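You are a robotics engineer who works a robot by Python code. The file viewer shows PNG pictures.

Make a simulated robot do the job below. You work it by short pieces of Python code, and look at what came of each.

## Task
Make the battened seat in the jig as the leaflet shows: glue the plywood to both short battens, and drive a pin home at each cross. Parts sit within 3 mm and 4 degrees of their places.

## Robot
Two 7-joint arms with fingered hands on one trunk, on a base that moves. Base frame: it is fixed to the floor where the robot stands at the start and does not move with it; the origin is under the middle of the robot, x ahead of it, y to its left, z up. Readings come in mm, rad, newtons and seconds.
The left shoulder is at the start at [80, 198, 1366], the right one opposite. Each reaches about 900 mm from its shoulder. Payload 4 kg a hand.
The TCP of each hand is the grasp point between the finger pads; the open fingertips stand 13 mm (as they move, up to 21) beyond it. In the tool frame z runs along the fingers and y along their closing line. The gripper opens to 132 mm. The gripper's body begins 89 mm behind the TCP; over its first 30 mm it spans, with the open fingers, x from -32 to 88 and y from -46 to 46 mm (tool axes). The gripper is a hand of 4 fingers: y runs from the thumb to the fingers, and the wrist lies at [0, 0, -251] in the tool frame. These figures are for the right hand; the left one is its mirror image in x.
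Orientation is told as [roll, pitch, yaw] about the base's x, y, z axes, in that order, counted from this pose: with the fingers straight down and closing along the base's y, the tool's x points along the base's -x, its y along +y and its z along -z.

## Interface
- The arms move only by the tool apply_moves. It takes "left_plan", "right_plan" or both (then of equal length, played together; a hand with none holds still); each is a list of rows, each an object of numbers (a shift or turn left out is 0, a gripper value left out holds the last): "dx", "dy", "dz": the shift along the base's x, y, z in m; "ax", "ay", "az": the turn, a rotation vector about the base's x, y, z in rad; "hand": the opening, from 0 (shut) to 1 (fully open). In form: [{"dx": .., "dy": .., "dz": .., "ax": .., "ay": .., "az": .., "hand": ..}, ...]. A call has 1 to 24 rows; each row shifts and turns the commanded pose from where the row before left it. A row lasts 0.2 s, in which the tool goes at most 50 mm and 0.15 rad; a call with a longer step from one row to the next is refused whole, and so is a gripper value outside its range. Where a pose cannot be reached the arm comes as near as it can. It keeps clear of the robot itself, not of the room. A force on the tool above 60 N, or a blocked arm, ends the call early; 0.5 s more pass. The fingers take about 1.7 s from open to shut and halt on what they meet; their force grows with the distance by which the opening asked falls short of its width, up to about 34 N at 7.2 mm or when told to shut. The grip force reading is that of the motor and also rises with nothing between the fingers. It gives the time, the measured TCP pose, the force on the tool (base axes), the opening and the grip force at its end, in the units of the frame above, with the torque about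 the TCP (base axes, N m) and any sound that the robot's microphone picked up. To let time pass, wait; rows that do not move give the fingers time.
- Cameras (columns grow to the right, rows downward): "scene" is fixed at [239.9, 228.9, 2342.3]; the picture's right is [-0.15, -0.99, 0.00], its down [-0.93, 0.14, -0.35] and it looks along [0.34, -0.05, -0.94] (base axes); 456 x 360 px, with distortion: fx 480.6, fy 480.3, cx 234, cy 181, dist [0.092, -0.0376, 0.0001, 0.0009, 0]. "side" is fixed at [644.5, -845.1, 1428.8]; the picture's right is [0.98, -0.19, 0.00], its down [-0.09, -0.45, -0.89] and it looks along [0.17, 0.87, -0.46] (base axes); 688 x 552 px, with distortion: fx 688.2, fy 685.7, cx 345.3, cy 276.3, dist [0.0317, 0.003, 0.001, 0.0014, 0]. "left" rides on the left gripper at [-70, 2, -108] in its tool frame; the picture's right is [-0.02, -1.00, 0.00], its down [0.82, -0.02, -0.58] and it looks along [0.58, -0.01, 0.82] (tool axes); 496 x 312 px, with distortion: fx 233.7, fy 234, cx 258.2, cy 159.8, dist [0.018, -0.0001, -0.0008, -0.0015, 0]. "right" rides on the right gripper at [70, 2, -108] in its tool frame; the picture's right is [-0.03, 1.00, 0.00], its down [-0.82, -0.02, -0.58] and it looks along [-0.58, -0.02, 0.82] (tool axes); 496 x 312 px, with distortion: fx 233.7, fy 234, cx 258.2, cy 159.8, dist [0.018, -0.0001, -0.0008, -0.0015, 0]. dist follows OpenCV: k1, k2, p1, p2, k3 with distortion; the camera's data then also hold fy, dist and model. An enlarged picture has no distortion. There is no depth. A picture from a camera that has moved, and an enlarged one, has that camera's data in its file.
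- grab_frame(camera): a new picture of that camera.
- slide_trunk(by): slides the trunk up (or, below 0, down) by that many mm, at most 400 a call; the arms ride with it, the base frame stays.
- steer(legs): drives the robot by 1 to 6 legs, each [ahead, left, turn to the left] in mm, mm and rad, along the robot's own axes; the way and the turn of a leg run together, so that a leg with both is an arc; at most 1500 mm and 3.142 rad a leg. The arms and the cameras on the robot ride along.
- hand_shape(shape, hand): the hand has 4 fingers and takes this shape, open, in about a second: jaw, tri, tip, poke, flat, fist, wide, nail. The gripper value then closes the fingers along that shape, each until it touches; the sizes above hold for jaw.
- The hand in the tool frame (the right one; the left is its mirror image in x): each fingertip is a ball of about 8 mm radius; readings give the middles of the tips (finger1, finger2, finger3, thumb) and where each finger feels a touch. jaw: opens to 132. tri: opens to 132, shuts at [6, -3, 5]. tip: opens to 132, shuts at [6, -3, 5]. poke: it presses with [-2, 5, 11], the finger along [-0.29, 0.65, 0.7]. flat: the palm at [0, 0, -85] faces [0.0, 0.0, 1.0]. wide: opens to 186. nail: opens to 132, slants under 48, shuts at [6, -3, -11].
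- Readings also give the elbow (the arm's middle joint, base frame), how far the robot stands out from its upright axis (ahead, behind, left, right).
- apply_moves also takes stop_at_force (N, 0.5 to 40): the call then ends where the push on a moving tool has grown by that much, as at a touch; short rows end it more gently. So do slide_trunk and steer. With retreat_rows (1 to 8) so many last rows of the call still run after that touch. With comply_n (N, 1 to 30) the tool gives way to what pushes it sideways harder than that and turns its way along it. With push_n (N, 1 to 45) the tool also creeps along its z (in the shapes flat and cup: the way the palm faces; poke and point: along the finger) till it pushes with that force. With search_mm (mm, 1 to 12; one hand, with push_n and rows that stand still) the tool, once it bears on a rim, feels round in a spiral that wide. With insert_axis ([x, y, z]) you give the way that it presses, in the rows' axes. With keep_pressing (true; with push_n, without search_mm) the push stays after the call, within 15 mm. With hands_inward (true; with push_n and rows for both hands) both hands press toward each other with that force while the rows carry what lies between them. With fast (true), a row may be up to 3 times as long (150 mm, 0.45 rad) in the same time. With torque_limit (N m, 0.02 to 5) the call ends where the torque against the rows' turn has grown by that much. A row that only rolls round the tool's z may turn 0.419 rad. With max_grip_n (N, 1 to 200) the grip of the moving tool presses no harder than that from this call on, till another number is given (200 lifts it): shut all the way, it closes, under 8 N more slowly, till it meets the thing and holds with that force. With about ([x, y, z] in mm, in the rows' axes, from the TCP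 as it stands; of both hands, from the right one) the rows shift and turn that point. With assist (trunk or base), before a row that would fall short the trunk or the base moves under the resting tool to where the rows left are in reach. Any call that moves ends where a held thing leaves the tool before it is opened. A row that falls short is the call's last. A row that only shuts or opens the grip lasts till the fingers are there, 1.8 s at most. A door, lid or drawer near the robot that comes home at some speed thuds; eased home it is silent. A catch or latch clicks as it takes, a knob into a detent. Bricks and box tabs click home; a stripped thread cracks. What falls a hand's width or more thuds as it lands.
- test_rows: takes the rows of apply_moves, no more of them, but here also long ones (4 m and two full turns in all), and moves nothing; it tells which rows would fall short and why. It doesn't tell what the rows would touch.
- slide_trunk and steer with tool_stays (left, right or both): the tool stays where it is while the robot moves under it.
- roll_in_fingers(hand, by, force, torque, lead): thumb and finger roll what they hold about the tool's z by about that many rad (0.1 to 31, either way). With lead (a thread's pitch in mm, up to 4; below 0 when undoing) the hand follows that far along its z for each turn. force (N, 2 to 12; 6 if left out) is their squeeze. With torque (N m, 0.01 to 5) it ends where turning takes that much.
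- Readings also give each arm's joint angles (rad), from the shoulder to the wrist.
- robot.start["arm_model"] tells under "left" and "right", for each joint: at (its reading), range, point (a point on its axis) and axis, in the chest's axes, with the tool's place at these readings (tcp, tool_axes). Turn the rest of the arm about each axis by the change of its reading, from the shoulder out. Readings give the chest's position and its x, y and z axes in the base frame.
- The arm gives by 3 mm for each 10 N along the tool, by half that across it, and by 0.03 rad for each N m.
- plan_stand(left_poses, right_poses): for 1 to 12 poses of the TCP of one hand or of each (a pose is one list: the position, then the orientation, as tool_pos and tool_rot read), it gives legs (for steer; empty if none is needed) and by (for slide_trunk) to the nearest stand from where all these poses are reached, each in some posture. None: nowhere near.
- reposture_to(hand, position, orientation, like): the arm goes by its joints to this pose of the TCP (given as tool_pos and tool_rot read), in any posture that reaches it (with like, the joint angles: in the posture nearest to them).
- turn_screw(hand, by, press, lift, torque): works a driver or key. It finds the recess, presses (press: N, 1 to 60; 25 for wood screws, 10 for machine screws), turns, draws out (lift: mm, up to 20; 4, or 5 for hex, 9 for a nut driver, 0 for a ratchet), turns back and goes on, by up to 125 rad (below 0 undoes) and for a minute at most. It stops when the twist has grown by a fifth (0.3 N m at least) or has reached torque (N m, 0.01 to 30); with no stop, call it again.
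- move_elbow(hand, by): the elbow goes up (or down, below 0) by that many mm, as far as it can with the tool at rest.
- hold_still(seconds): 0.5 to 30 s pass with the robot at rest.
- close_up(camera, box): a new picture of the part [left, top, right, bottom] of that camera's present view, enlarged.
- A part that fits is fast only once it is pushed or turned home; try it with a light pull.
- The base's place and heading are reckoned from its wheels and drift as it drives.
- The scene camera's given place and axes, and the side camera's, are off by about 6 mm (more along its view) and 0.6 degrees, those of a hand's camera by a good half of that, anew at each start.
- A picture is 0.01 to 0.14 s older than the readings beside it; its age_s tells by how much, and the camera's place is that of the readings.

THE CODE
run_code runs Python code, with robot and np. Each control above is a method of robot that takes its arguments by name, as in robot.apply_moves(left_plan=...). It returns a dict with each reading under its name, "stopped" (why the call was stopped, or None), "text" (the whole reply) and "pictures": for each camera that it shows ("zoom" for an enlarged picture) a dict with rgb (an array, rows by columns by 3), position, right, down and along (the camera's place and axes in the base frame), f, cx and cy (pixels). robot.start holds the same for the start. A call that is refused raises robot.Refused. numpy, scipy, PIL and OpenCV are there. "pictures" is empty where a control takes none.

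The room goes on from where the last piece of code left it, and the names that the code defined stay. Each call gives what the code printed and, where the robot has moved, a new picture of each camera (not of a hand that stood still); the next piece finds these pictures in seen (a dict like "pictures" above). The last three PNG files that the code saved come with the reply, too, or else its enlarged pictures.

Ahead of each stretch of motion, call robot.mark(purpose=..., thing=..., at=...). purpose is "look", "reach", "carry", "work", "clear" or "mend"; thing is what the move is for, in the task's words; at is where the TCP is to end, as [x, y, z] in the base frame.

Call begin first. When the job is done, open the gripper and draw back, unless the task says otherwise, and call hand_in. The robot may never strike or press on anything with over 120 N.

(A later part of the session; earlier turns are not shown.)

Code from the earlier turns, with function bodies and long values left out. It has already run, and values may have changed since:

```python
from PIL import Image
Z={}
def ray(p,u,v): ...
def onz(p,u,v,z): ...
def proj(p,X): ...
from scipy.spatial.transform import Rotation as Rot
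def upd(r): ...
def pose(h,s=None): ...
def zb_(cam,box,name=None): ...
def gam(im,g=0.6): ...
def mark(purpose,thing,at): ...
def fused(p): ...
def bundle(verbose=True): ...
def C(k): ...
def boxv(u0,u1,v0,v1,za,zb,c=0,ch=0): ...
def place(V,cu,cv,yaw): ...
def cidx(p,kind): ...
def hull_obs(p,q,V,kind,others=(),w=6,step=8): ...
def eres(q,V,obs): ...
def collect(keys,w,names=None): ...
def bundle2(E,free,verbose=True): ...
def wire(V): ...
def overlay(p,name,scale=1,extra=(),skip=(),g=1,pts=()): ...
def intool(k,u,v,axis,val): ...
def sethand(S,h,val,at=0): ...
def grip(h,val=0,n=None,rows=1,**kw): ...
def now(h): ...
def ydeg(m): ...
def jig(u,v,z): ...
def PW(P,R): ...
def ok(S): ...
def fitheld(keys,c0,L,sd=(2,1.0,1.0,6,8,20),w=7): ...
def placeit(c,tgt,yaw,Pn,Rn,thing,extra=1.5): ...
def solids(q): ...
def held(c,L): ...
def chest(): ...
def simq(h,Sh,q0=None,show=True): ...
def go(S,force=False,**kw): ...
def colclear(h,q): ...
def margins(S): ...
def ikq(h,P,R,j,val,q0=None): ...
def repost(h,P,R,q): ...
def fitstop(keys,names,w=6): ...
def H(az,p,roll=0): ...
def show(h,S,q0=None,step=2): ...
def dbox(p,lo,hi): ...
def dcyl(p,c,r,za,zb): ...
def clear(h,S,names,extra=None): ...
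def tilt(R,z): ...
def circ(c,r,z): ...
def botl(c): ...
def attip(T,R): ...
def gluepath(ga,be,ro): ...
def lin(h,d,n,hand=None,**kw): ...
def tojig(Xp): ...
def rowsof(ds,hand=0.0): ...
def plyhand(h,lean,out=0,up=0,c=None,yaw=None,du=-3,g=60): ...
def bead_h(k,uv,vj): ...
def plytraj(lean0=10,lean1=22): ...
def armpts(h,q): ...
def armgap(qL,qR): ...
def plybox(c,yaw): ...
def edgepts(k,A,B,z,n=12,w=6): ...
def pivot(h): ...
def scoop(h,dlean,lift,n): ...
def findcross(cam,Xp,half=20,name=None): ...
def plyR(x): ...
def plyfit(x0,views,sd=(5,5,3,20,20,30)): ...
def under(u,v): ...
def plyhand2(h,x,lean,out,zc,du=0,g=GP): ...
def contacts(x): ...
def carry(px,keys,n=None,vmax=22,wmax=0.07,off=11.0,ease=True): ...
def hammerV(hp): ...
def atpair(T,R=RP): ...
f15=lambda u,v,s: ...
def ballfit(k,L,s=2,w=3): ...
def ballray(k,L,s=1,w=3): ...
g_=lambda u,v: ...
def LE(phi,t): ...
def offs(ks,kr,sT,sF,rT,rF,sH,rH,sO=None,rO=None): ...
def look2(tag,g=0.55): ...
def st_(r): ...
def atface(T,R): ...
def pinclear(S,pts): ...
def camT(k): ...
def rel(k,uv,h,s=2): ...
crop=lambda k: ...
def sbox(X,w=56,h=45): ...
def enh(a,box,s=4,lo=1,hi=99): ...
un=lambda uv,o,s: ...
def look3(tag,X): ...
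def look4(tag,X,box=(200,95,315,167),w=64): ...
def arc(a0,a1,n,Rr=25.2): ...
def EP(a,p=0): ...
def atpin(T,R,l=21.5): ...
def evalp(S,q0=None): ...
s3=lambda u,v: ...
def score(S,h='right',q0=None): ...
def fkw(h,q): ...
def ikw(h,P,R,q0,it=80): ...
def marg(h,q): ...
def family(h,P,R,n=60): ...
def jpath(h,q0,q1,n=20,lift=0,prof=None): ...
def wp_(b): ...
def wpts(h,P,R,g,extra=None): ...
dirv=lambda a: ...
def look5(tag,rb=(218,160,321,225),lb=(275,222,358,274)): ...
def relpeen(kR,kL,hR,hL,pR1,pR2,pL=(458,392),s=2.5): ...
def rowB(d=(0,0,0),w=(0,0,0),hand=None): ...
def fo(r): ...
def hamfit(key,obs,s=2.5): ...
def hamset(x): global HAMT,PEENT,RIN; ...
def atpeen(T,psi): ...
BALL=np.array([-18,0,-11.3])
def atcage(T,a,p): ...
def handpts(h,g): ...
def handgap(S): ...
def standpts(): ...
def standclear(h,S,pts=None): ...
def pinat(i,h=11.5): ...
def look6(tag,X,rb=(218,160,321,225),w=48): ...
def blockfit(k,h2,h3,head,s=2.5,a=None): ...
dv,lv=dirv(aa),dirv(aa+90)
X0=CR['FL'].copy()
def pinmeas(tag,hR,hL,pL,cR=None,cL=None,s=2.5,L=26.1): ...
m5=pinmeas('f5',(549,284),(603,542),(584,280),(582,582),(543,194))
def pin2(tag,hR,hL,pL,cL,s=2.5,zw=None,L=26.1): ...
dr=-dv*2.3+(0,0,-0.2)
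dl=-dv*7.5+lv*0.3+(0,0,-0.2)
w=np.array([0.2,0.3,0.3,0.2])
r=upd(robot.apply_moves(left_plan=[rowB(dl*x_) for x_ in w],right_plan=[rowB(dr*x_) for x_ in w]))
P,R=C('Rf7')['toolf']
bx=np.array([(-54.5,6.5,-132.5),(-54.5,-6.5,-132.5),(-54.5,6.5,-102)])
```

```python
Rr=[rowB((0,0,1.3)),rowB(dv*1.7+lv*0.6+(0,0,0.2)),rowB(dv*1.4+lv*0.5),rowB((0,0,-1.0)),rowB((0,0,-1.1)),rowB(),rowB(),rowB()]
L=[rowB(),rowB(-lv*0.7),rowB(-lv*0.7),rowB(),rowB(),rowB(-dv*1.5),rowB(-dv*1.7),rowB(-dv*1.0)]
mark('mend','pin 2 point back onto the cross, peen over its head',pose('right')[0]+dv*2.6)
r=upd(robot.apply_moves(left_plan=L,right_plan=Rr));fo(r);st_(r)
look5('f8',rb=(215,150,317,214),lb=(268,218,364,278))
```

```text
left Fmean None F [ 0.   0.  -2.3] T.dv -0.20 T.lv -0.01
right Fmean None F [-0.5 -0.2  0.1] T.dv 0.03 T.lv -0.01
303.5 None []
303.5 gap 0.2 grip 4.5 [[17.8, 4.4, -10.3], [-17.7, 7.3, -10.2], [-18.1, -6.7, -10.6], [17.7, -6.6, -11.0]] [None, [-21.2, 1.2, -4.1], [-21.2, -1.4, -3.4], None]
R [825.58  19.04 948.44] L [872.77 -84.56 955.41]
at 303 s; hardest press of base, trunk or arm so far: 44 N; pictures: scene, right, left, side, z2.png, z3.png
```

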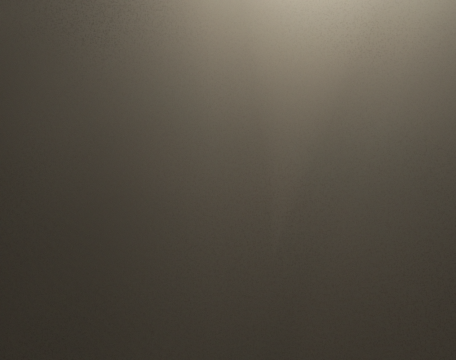

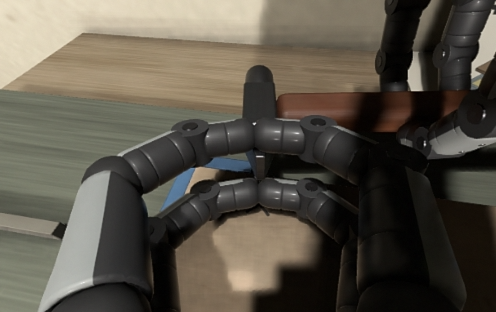

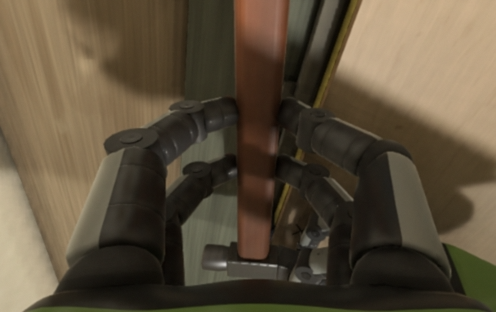

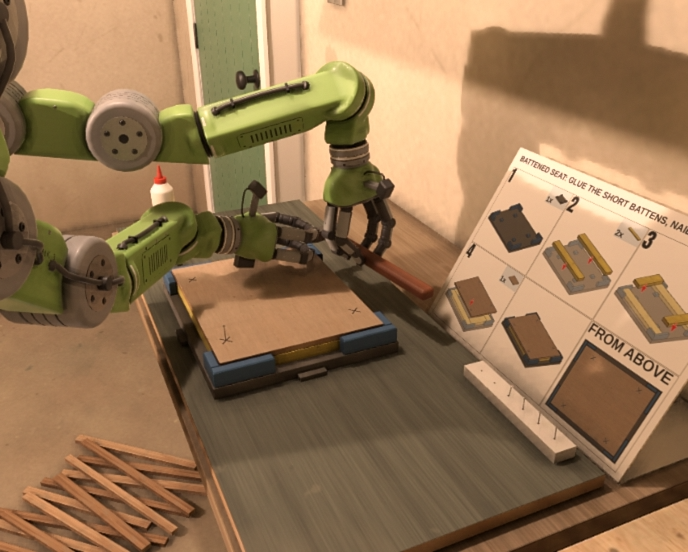

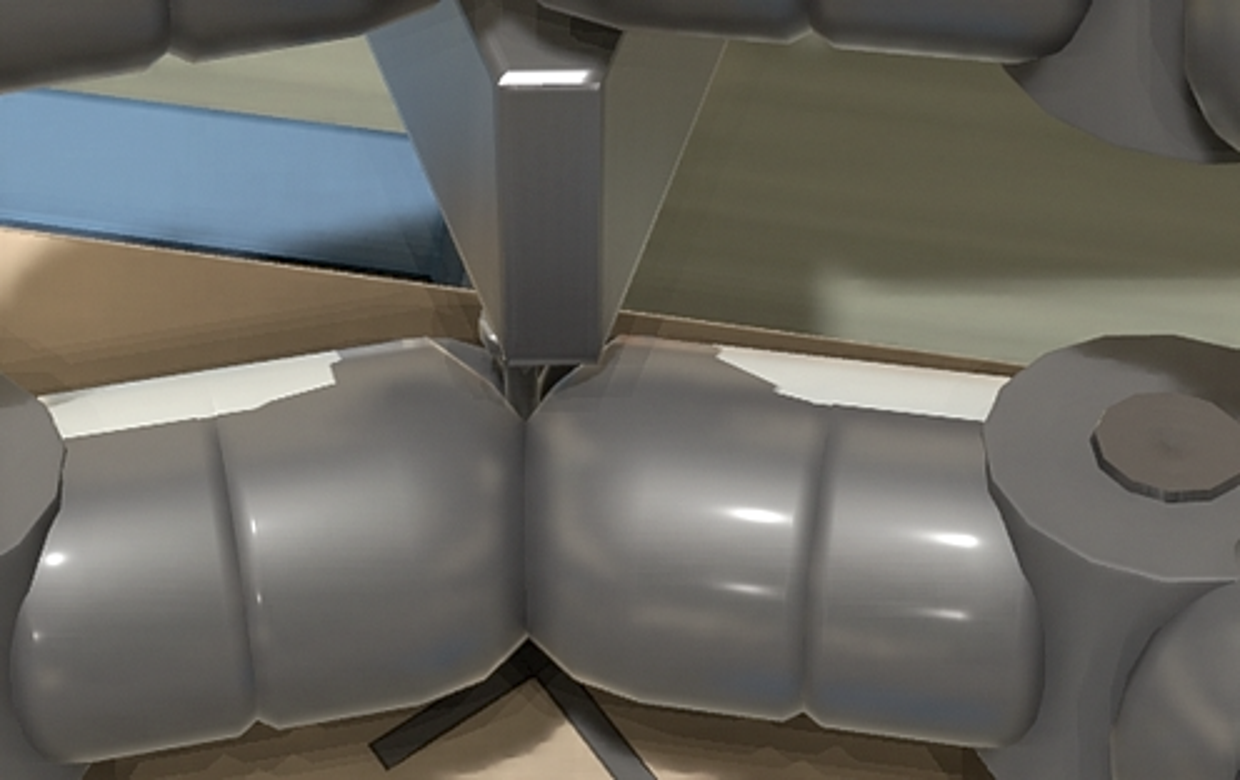

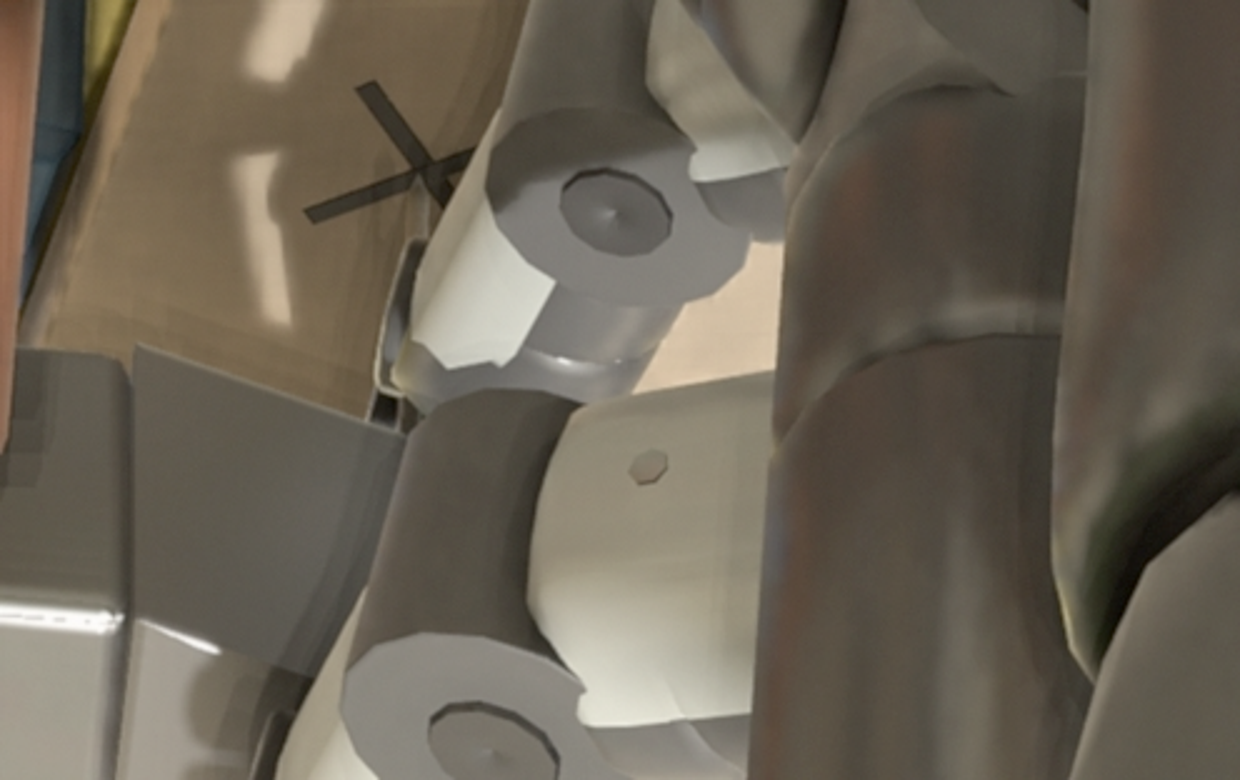

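```python
Rr=[rowB(),rowB(),rowB((0,0,-1.3)),rowB((0,0,-1.5)),rowB((0,0,-1.4)),rowB(),rowB(-dv*0.9),rowB(-dv*0.9),rowB(-dv*0.7),rowB(),rowB(),rowB()]
L=[rowB(lv*0.9),rowB(lv*0.7),rowB(),rowB((0,0,-0.5)),rowB((0,0,-0.5)),rowB(),rowB(-dv*0.8),rowB(-dv*0.8),rowB(-dv*0.6),rowB(),rowB(),rowB()]
mark('work','start pin 2: press the peen onto it with the upper fingers',pose('right')[0]-dv*2.2+(0,0,-6))
r=upd(robot.apply_moves(left_plan=L,right_plan=Rr));fo(r);st_(r)
look5('f9',rb=(215,150,317,214),lb=(268,218,364,278))
```

```text
left Fmean [-0.05 -0.2  -3.46] F [-0.3 -0.2 -3.2] T.dv -0.30 T.lv -0.00
right Fmean [0.76 0.09 5.28] F [ 0.8 -0.8  5.9] T.dv 0.02 T.lv 0.01
305.9 None []
305.9 gap 0.2 grip 5.0 [[17.8, 4.4, -10.3], [-17.7, 7.3, -10.2], [-18.1, -6.7, -10.6], [18.7, -6.6, -13.2]] [None, [-21.3, 1.3, -3.4], [-20.5, -0.6, -4.3], None]
R [824.03  19.71 947.31] L [869.93 -81.88 954.45]
at 306 s; hardest press of base, trunk or arm so far: 44 N; pictures: scene, side, z2.png, z3.png
```

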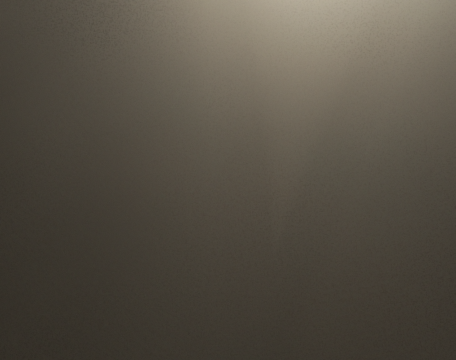

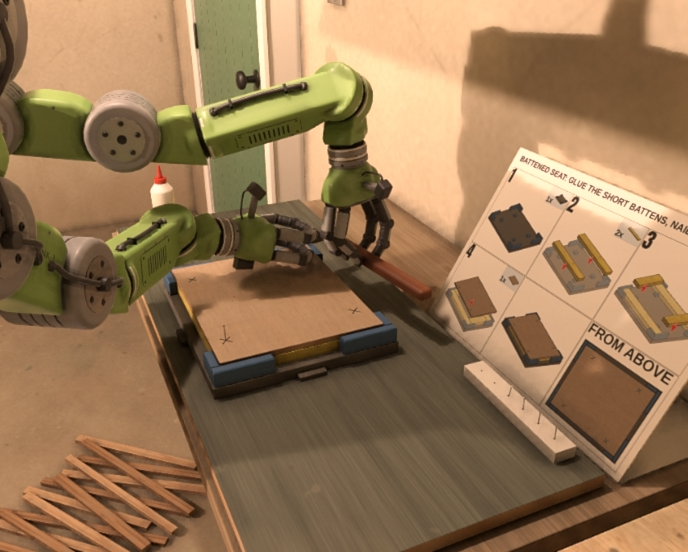

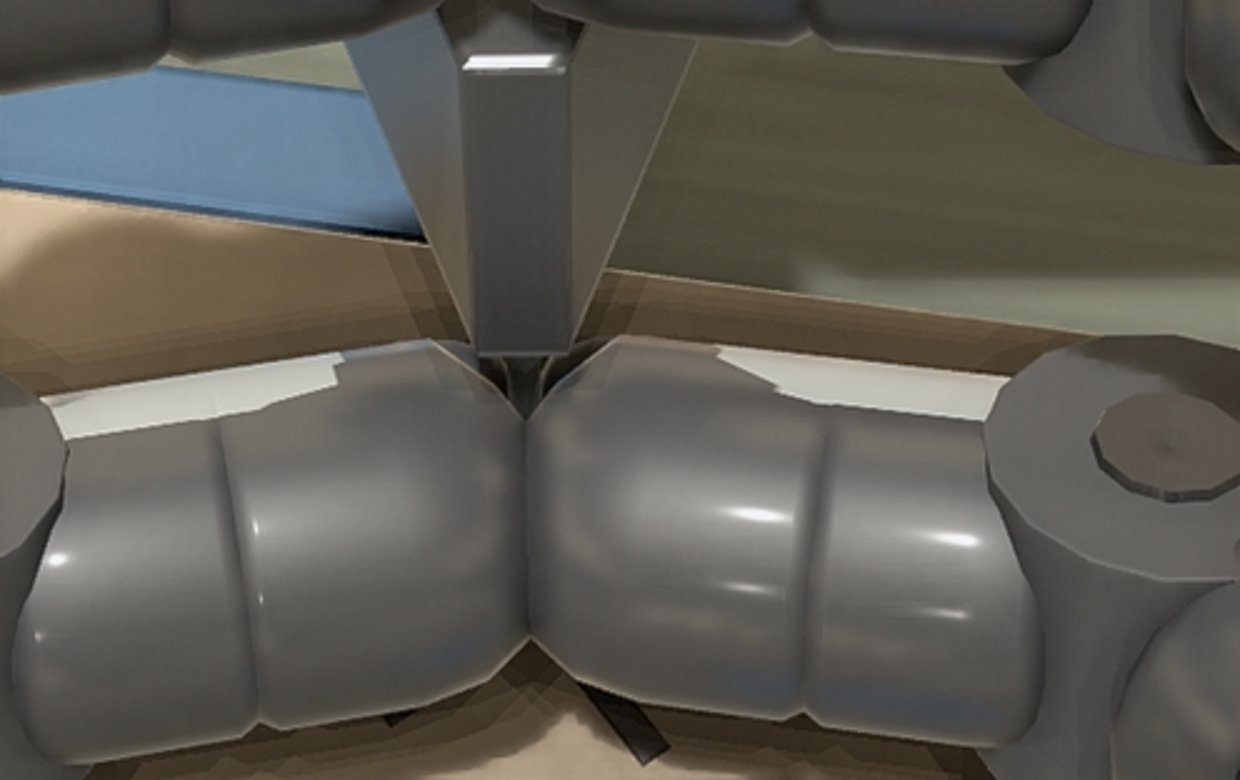

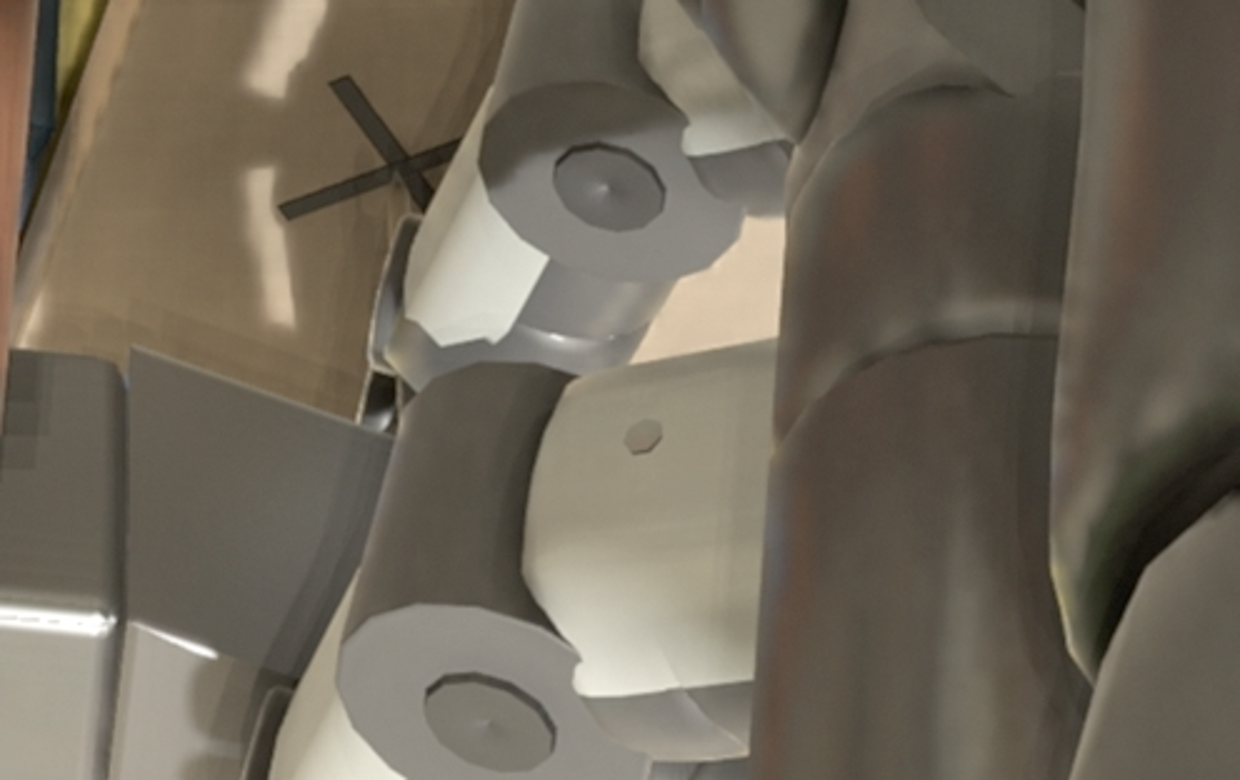

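```python
w=np.array([0.15,0.25,0.25,0.22,0.13])
r=upd(robot.apply_moves(left_plan=[rowB(np.array([0,0,-1.5])*x_) for x_ in w]+[rowB()]*2,right_plan=[rowB((np.array([0,0,-9.])-dv*0.6-lv*0.5)*x_) for x_ in w]+[rowB()]*2));fo(r);st_(r)
look5('f10',rb=(215,150,317,214),lb=(268,218,364,278))
```

```text
left Fmean [-0.15  1.32 -3.74] F [ 0.1 -0.  -3.8] T.dv -0.23 T.lv 0.03
right Fmean [ 0.43 -3.13 18.48] F [ 1.1 -1.3 19.2] T.dv -0.04 T.lv 0.08
307.5 None []
307.5 gap 0.2 grip 5.2 [[17.7, 5.8, -11.4], [-17.7, 7.3, -10.2], [-18.1, -6.7, -10.6], [19.5, -6.1, -12.0]] [[15.0, 3.5, -7.8], [-21.1, 1.6, -4.6], [-21.0, 0.1, -3.4], None]
R [823.7   19.22 945.55] L [869.97 -82.62 953.43]
at 308 s; hardest press of base, trunk or arm so far: 44 N; pictures: scene, side, z2.png, z3.png
```

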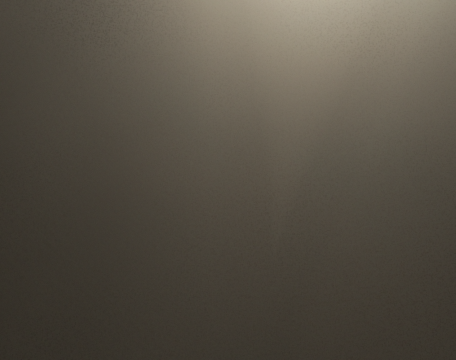

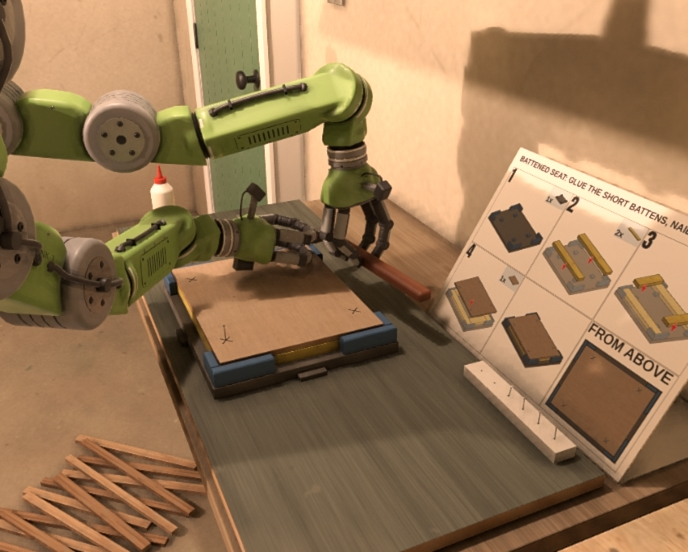

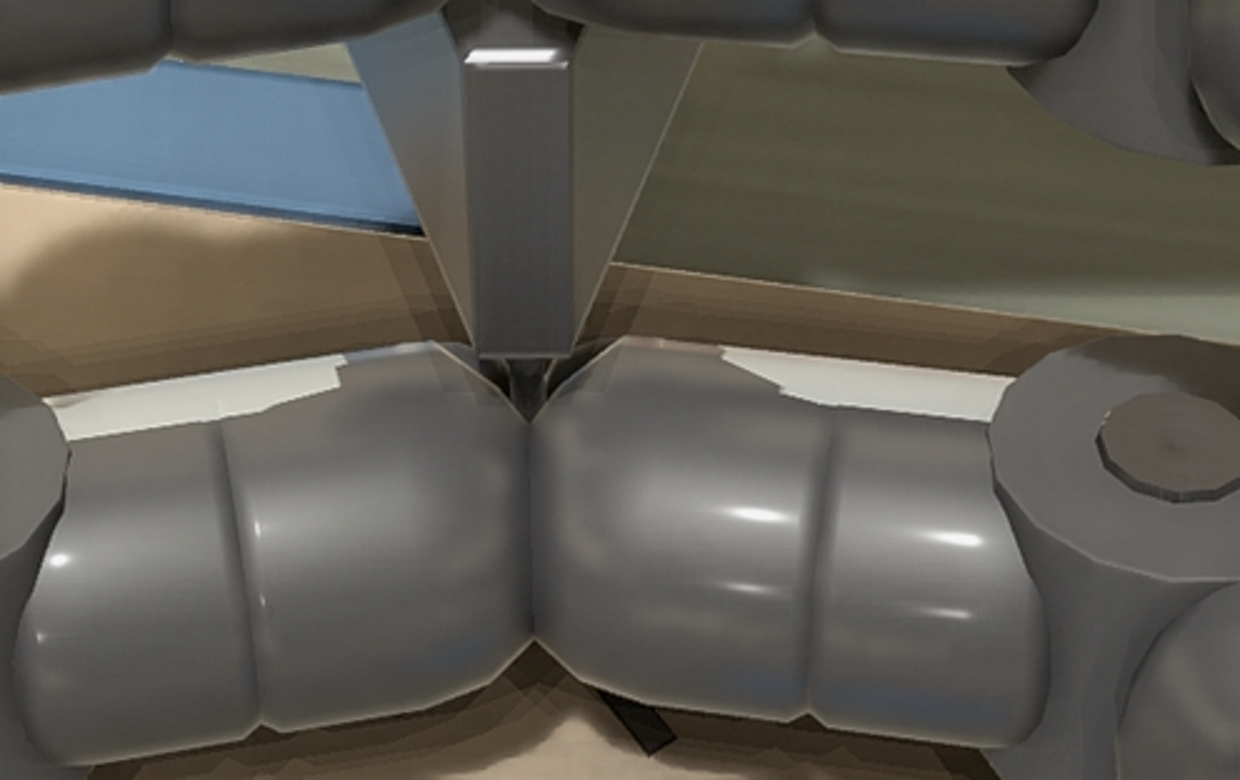

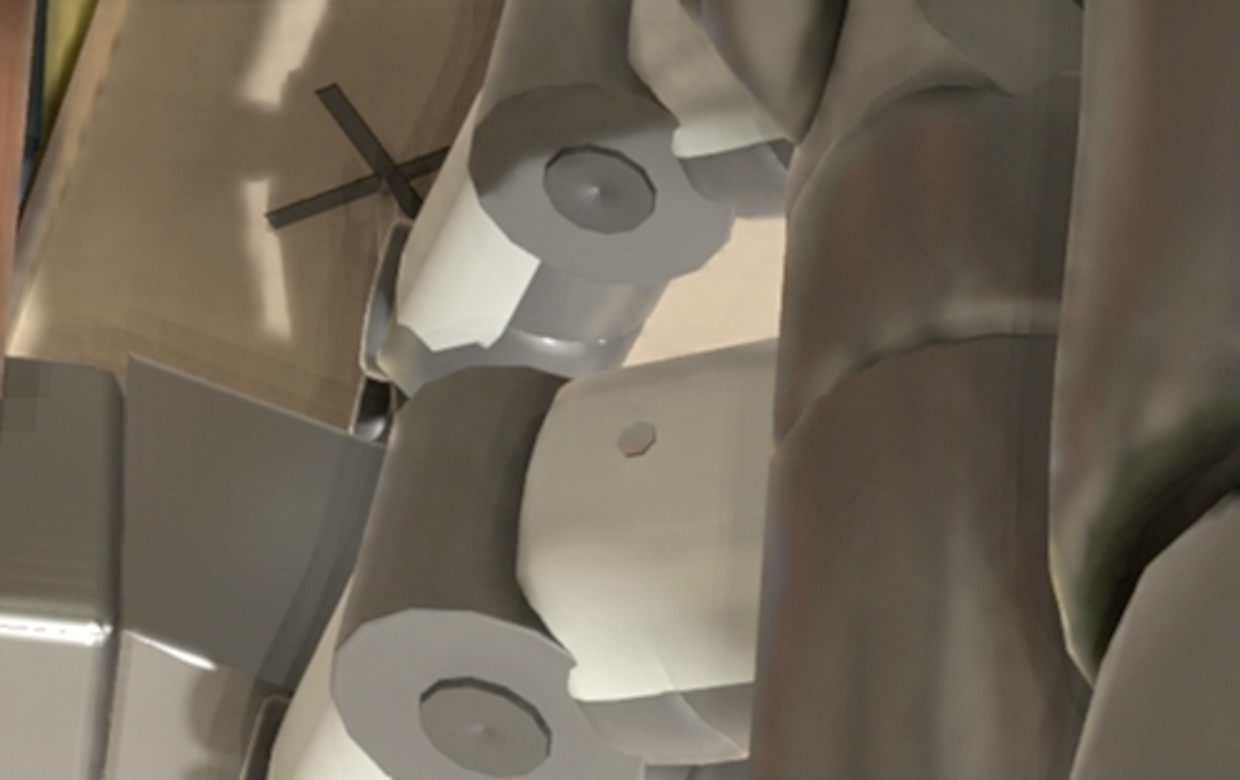

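```python
def tilt(k,a,p):
    R=C(k)['toolf'][1];w_=np.degrees(Rot.from_matrix(R@EP(a,p).T).as_rotvec());return np.round([w_@dirv(a),w_@dirv(a+90),w_[2]],2)
for k in('Rf5','Rf7','Rf8','Rf9','Rf10'): print(k,tilt(k,10,16),np.round(C(k)['toolf'][0],1))
for k in('Re8','Re13','Re14','Re15','Re16','Re17','Re18','Re19','Re20'): print(k,tilt(k,28,0),np.round(C(k)['toolf'][0],1))
```

```text
Rf5 [ 0.22  0.1  -0.01] [821.8  19.3 957. ]
Rf7 [0.19 0.2  0.06] [821.8  17.  948.7]
Rf8 [ 0.15  0.24 -0.  ] [825.6  19.  948.4]
Rf9 [ 0.2  -0.12  0.1 ] [824.   19.7 947.3]
Rf10 [ 0.46 -0.5   0.27] [823.7  19.2 945.6]
Re8 [-0.08  0.2  -0.19] [ 620.3 -178.7  947.4]
Re13 [-0.05  0.13 -0.22] [ 618.6 -177.   948.4]
Re14 [-0.02 -0.07 -0.2 ] [ 618.8 -178.   947.5]
Re15 [-0.04 -0.14 -0.25] [ 618.3 -178.   946.2]
Re16 [ 0.02 -0.34 -0.08] [ 619.4 -178.4  945.9]
Re17 [ 0.06 -0.77 -0.22] [ 619.1 -177.4  945. ]
Re18 [ 0.14 -0.94 -0.07] [ 619.1 -178.3  944.1]
Re19 [ 0.12 -1.28 -0.22] [ 619.6 -177.6  942.6]
Re20 [-0.07 -0.11 -0.17] [ 619.5 -178.2  943.3]
at 308 s; hardest press of base, trunk or arm so far: 44 N; pictures: none, as the robot has not moved
```

```python
w=np.array([0.08,0.15,0.17,0.17,0.16,0.13,0.09,0.05])
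r=upd(robot.apply_moves(left_plan=[rowB((np.array([0,0,-4.0])-lv*0.5)*x_) for x_ in w]+[rowB()]*3,right_plan=[rowB((np.array([0,0,-20.])-dv*0.5-lv*2.8)*x_,(lv*0.028-dv*0.008)*x_) for x_ in w]+[rowB()]*3));fo(r);st_(r)
look5('f11',rb=(215,150,317,214),lb=(268,218,364,278));print(tilt('Rf11',10,16))
```

```text
left Fmean [ 0.11  1.41 -5.93] F [-0.1  1.4 -6.4] T.dv -0.51 T.lv -0.06
right Fmean [-2.44 -3.42 32.82] F [-3.  -2.  32.5] T.dv -0.09 T.lv 0.47
309.9 None []
309.9 gap 0.2 grip 5.2 [[17.7, 5.8, -11.4], [-18.2, 7.1, -12.4], [-18.2, -6.4, -12.4], [18.6, -6.5, -11.8]] [None, [-22.2, 5.6, -5.7], [-21.9, -3.5, -7.1], None]
R [821.68  18.56 934.1 ] L [868.41 -83.83 949.22]
[0.1  0.93 0.18]
at 310 s; hardest press of base, trunk or arm so far: 44 N; pictures: scene, right, left, side, z2.png, z3.png
```

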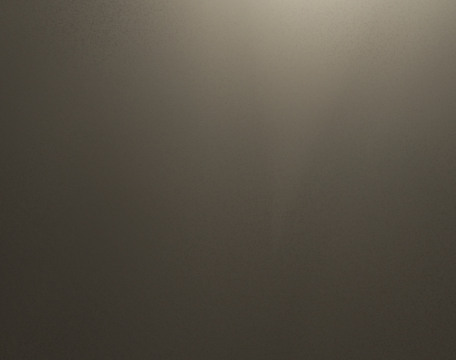

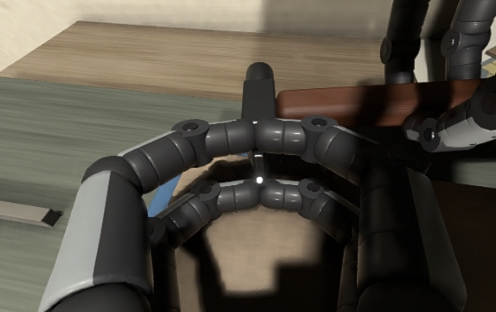

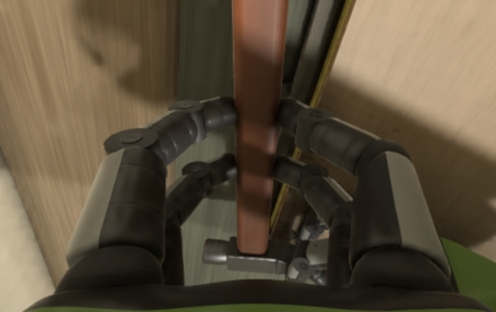

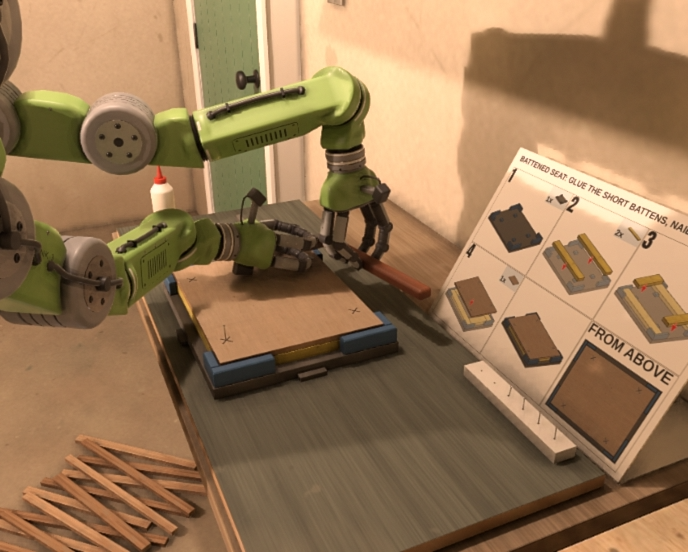

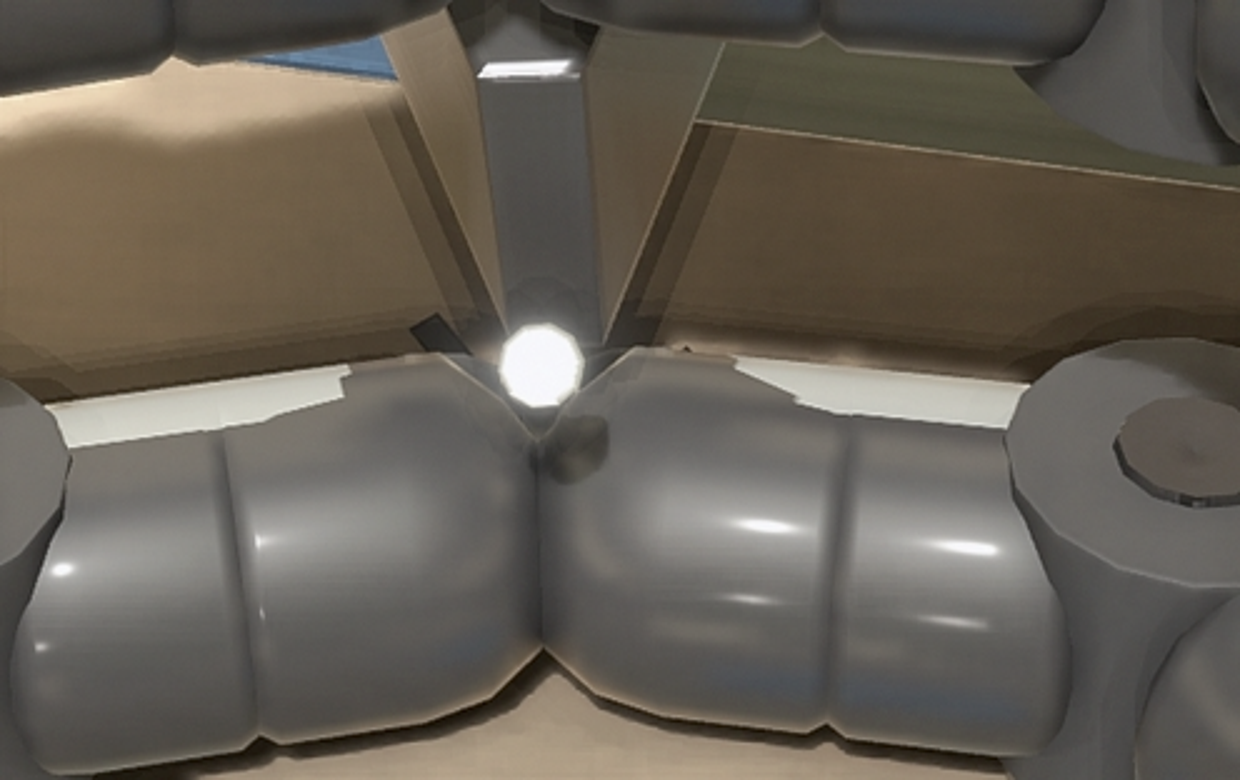

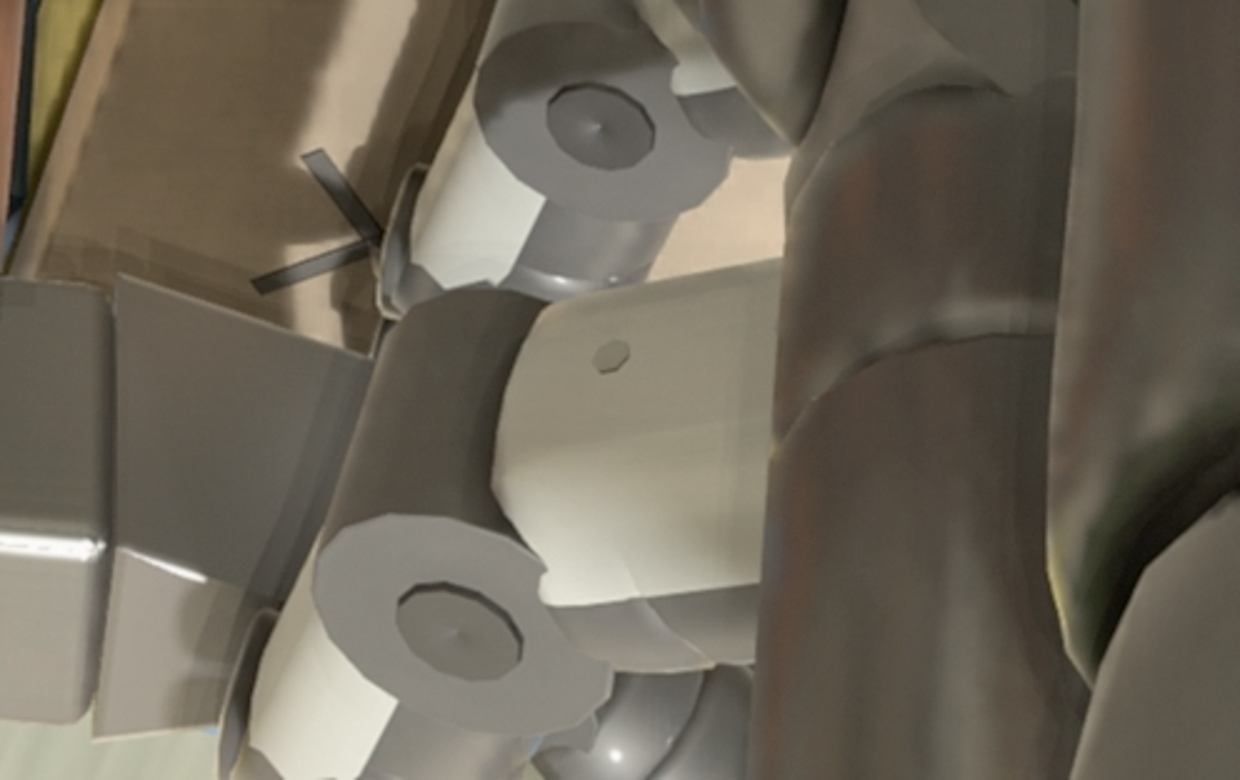

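```python
q=C('Rf11');P,R=q['toolf'];o,d=ray(q,*f15(541,366,2.5));d=d/np.linalg.norm(d)
dist=3.6*q['f']*2.5/84/(d@q['along']);hd=o+d*dist;bc=P+R@BALL
print('dist',dist,'head',np.round(hd,1),'tool',np.round(R.T@(hd-P),1),'rel balls',(hd-bc)@dv,(hd-bc)[2],'balls z',bc[2],'dir',d@dv,d@lv,d[2])
pt=hd+d*26.1;print('point if straight',np.round(pt,1),(pt-m5['cx'])@dv)
Z['sf11']=zb_('side',sbox(X0+(0,0,15),56,45));Image.fromarray(gam(Z['sf11']['rgb'],0.6)).resize((1376,1104),Image.BICUBIC).save('z1.png')
Z['Lf11b']=zb_('left',[262,215,345,267]);Image.fromarray(gam(Z['Lf11b']['rgb'],0.55)).resize((1488,936),Image.BICUBIC).save('z3.png')
Z['Rf11b']=zb_('right',[219,160,302,212]);Image.fromarray(gam(Z['Rf11b']['rgb'],0.7)).resize((1488,936),Image.BICUBIC).save('z2.png')
```

```text
dist 122.329313510203 head [808.1  15.  930.7] tool [ -7.3   1.1 -12.3] rel balls 2.1088161938221717 10.499438743085534 balls z 920.1666217987137 dir 0.5462835063939052 0.010537241900124467 -0.8375340573225178
point if straight [822.1  17.8 908.8] 7.741782098071588
at 310 s; hardest press of base, trunk or arm so far: 44 N; pictures: z1.png, z3.png, z2.png
```

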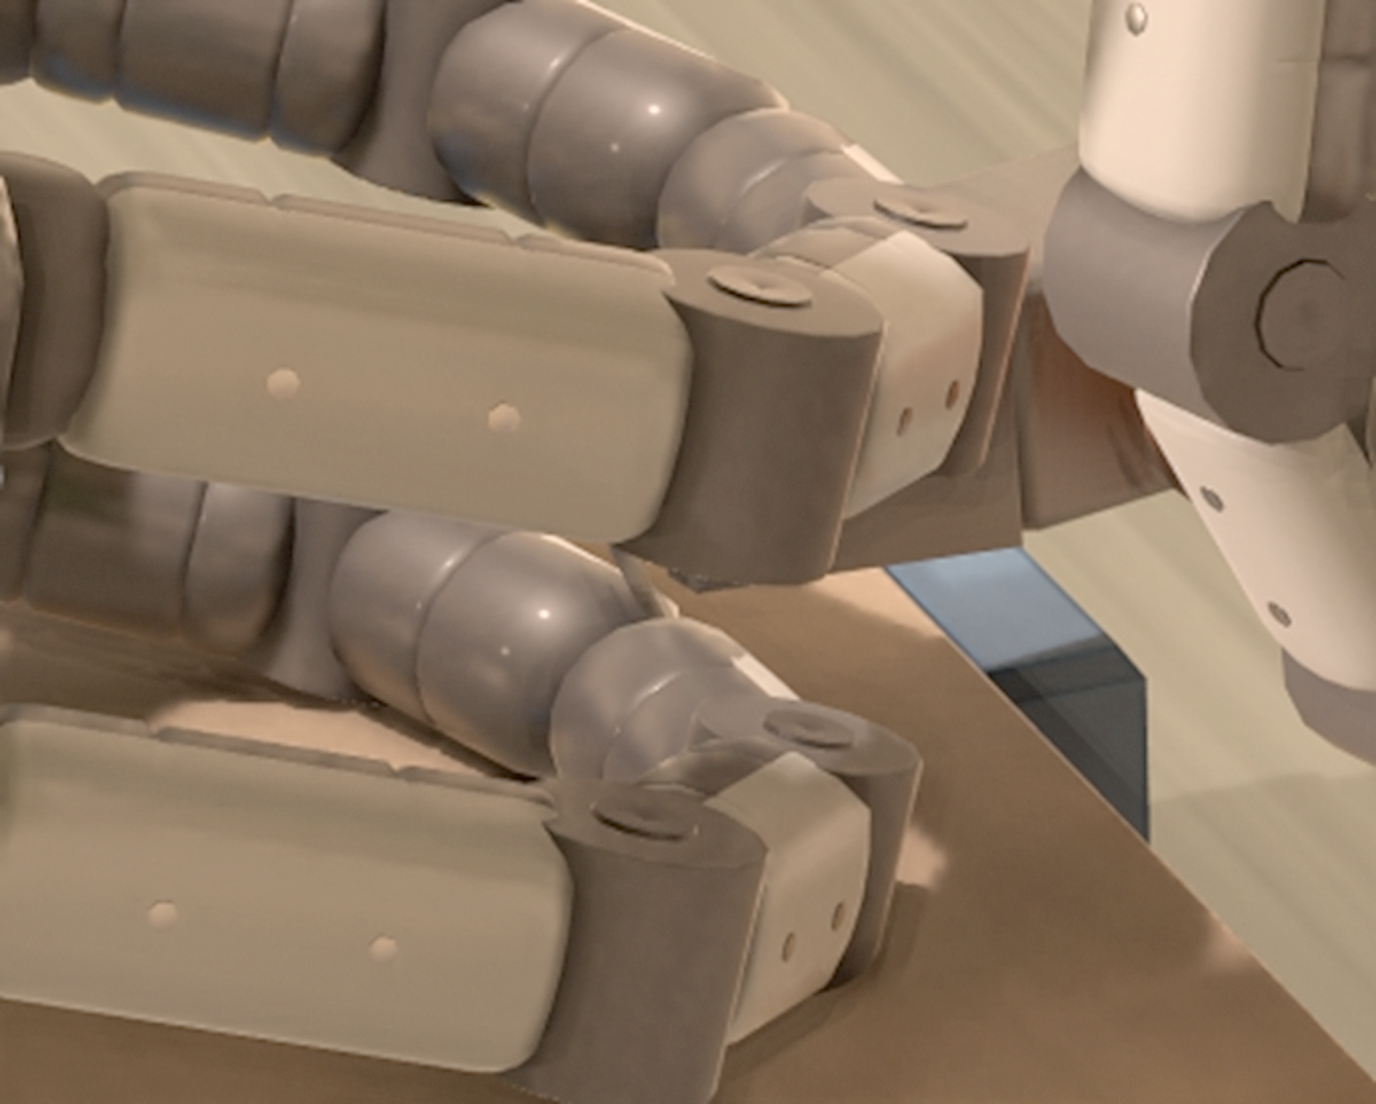

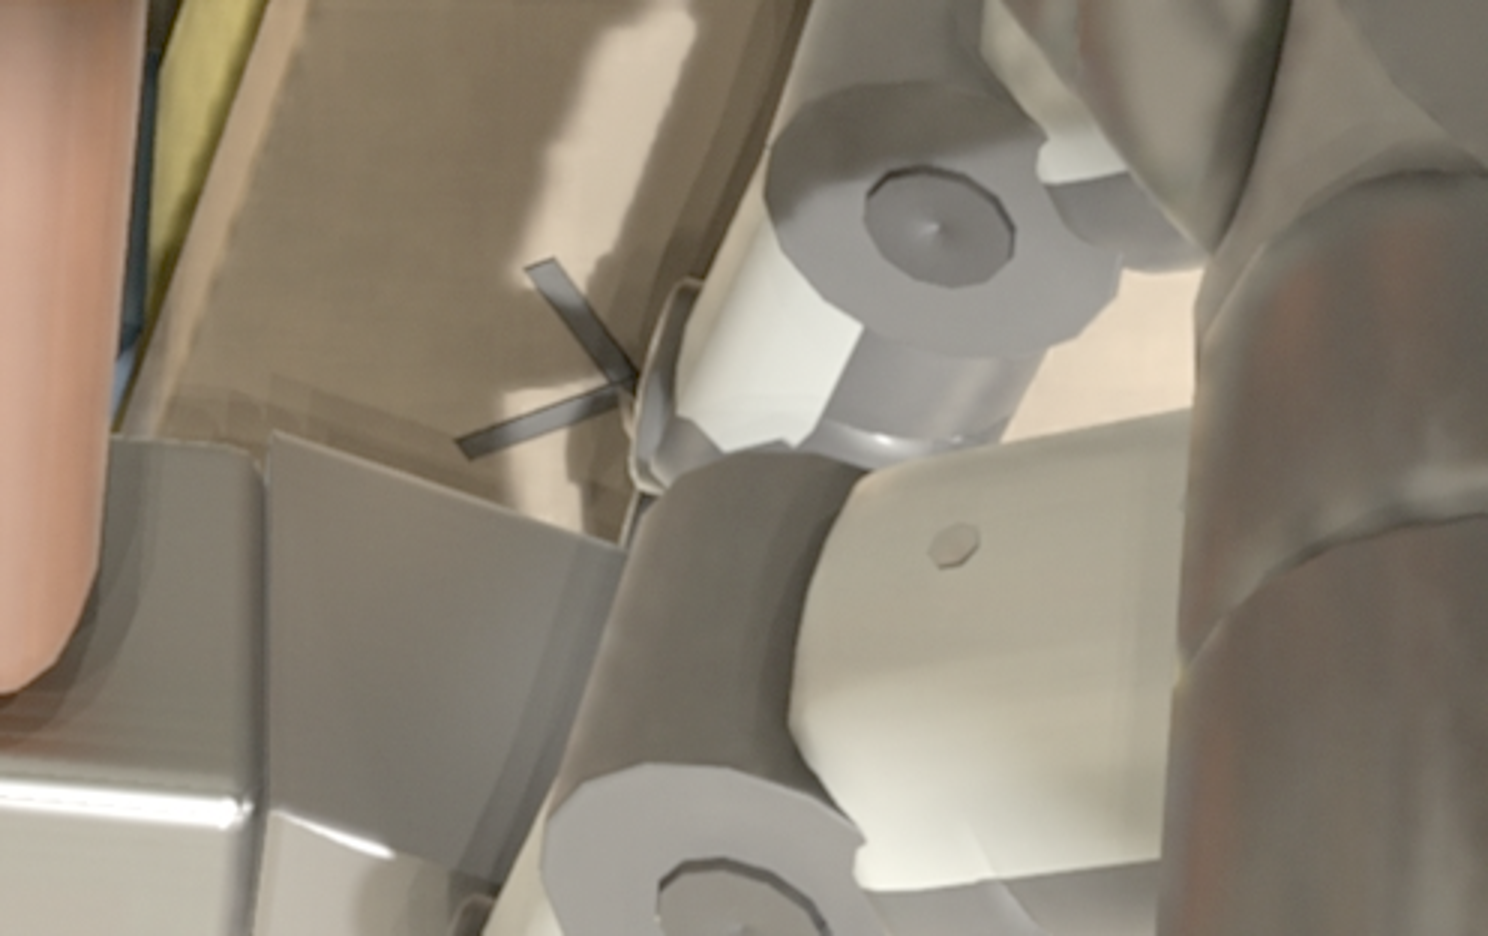

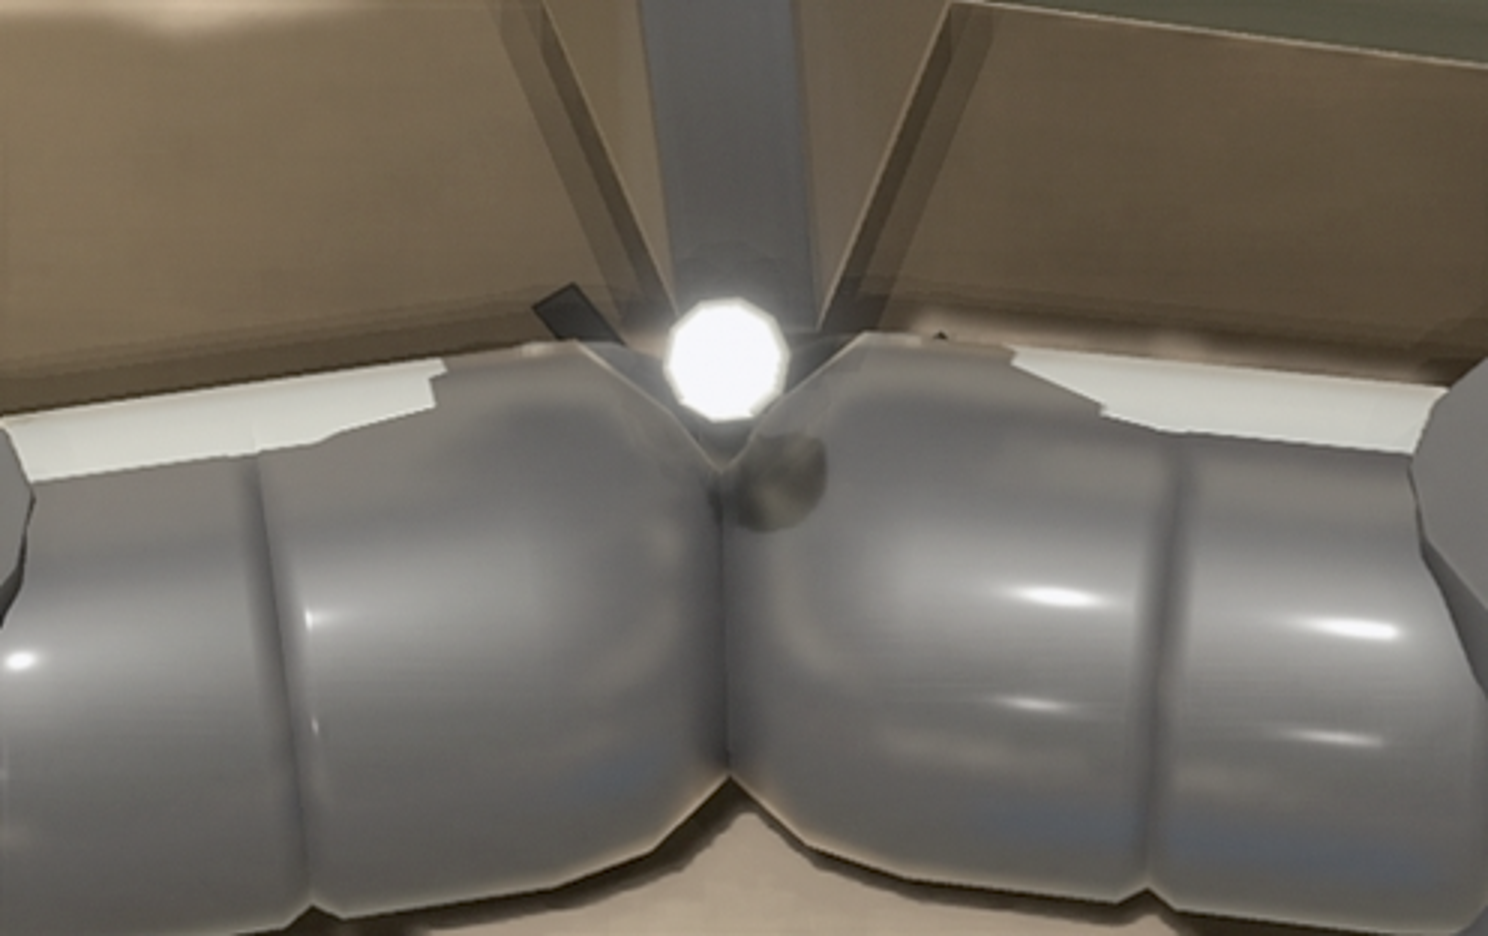

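```python
w=np.array([0.15,0.3,0.3,0.18,0.07])
Rr=[rowB((np.array([0,0,16.5])+lv*2.0)*x_,(-lv*0.018+dv*0.008)*x_) for x_ in w]+[rowB()]*6
L=[rowB(np.array([0,0,-6.5])*x_) for x_ in w]+[rowB(dv*20*x_) for x_ in (0.15,0.3,0.35,0.2)]+[rowB()]*2
mark('mend','pin 2 slipped off the peen: unload it and draw the peen out',pose('left')[0]+dv*20+(0,0,-6.5))
r=upd(robot.apply_moves(left_plan=L,right_plan=Rr));fo(r);st_(r)
look5('f12',rb=(215,150,317,214),lb=(275,218,371,278));print(tilt('Rf12',10,16))
Z['sf12']=zb_('side',sbox(X0+(0,0,15),56,45));Image.fromarray(gam(Z['sf12']['rgb'],0.6)).resize((1376,1104),Image.BICUBIC).save('z1.png')
```

```text
left Fmean [ 0.36 -0.17 -2.45] F [ 0.5  0.5 -3.1] T.dv -0.18 T.lv 0.00
right Fmean [-1.43  1.45  7.01] F [-1.1  1.3  6.3] T.dv 0.02 T.lv 0.15
312.2 None []
312.2 gap 0.2 grip 4.9 [[18.2, 6.2, -10.5], [-18.2, 7.1, -12.4], [-18.4, -6.0, -11.3], [18.6, -6.5, -11.8]] [None, [-20.4, 2.6, -6.2], [-19.9, -3.0, -5.2], None]
R [821.98  17.75 936.1 ] L [889.13 -78.08 943.25]
[ 0.14  0.71 -0.08]
at 312 s; hardest press of base, trunk or arm so far: 44 N; pictures: scene, left, side, z2.png, z3.png, z1.png
```

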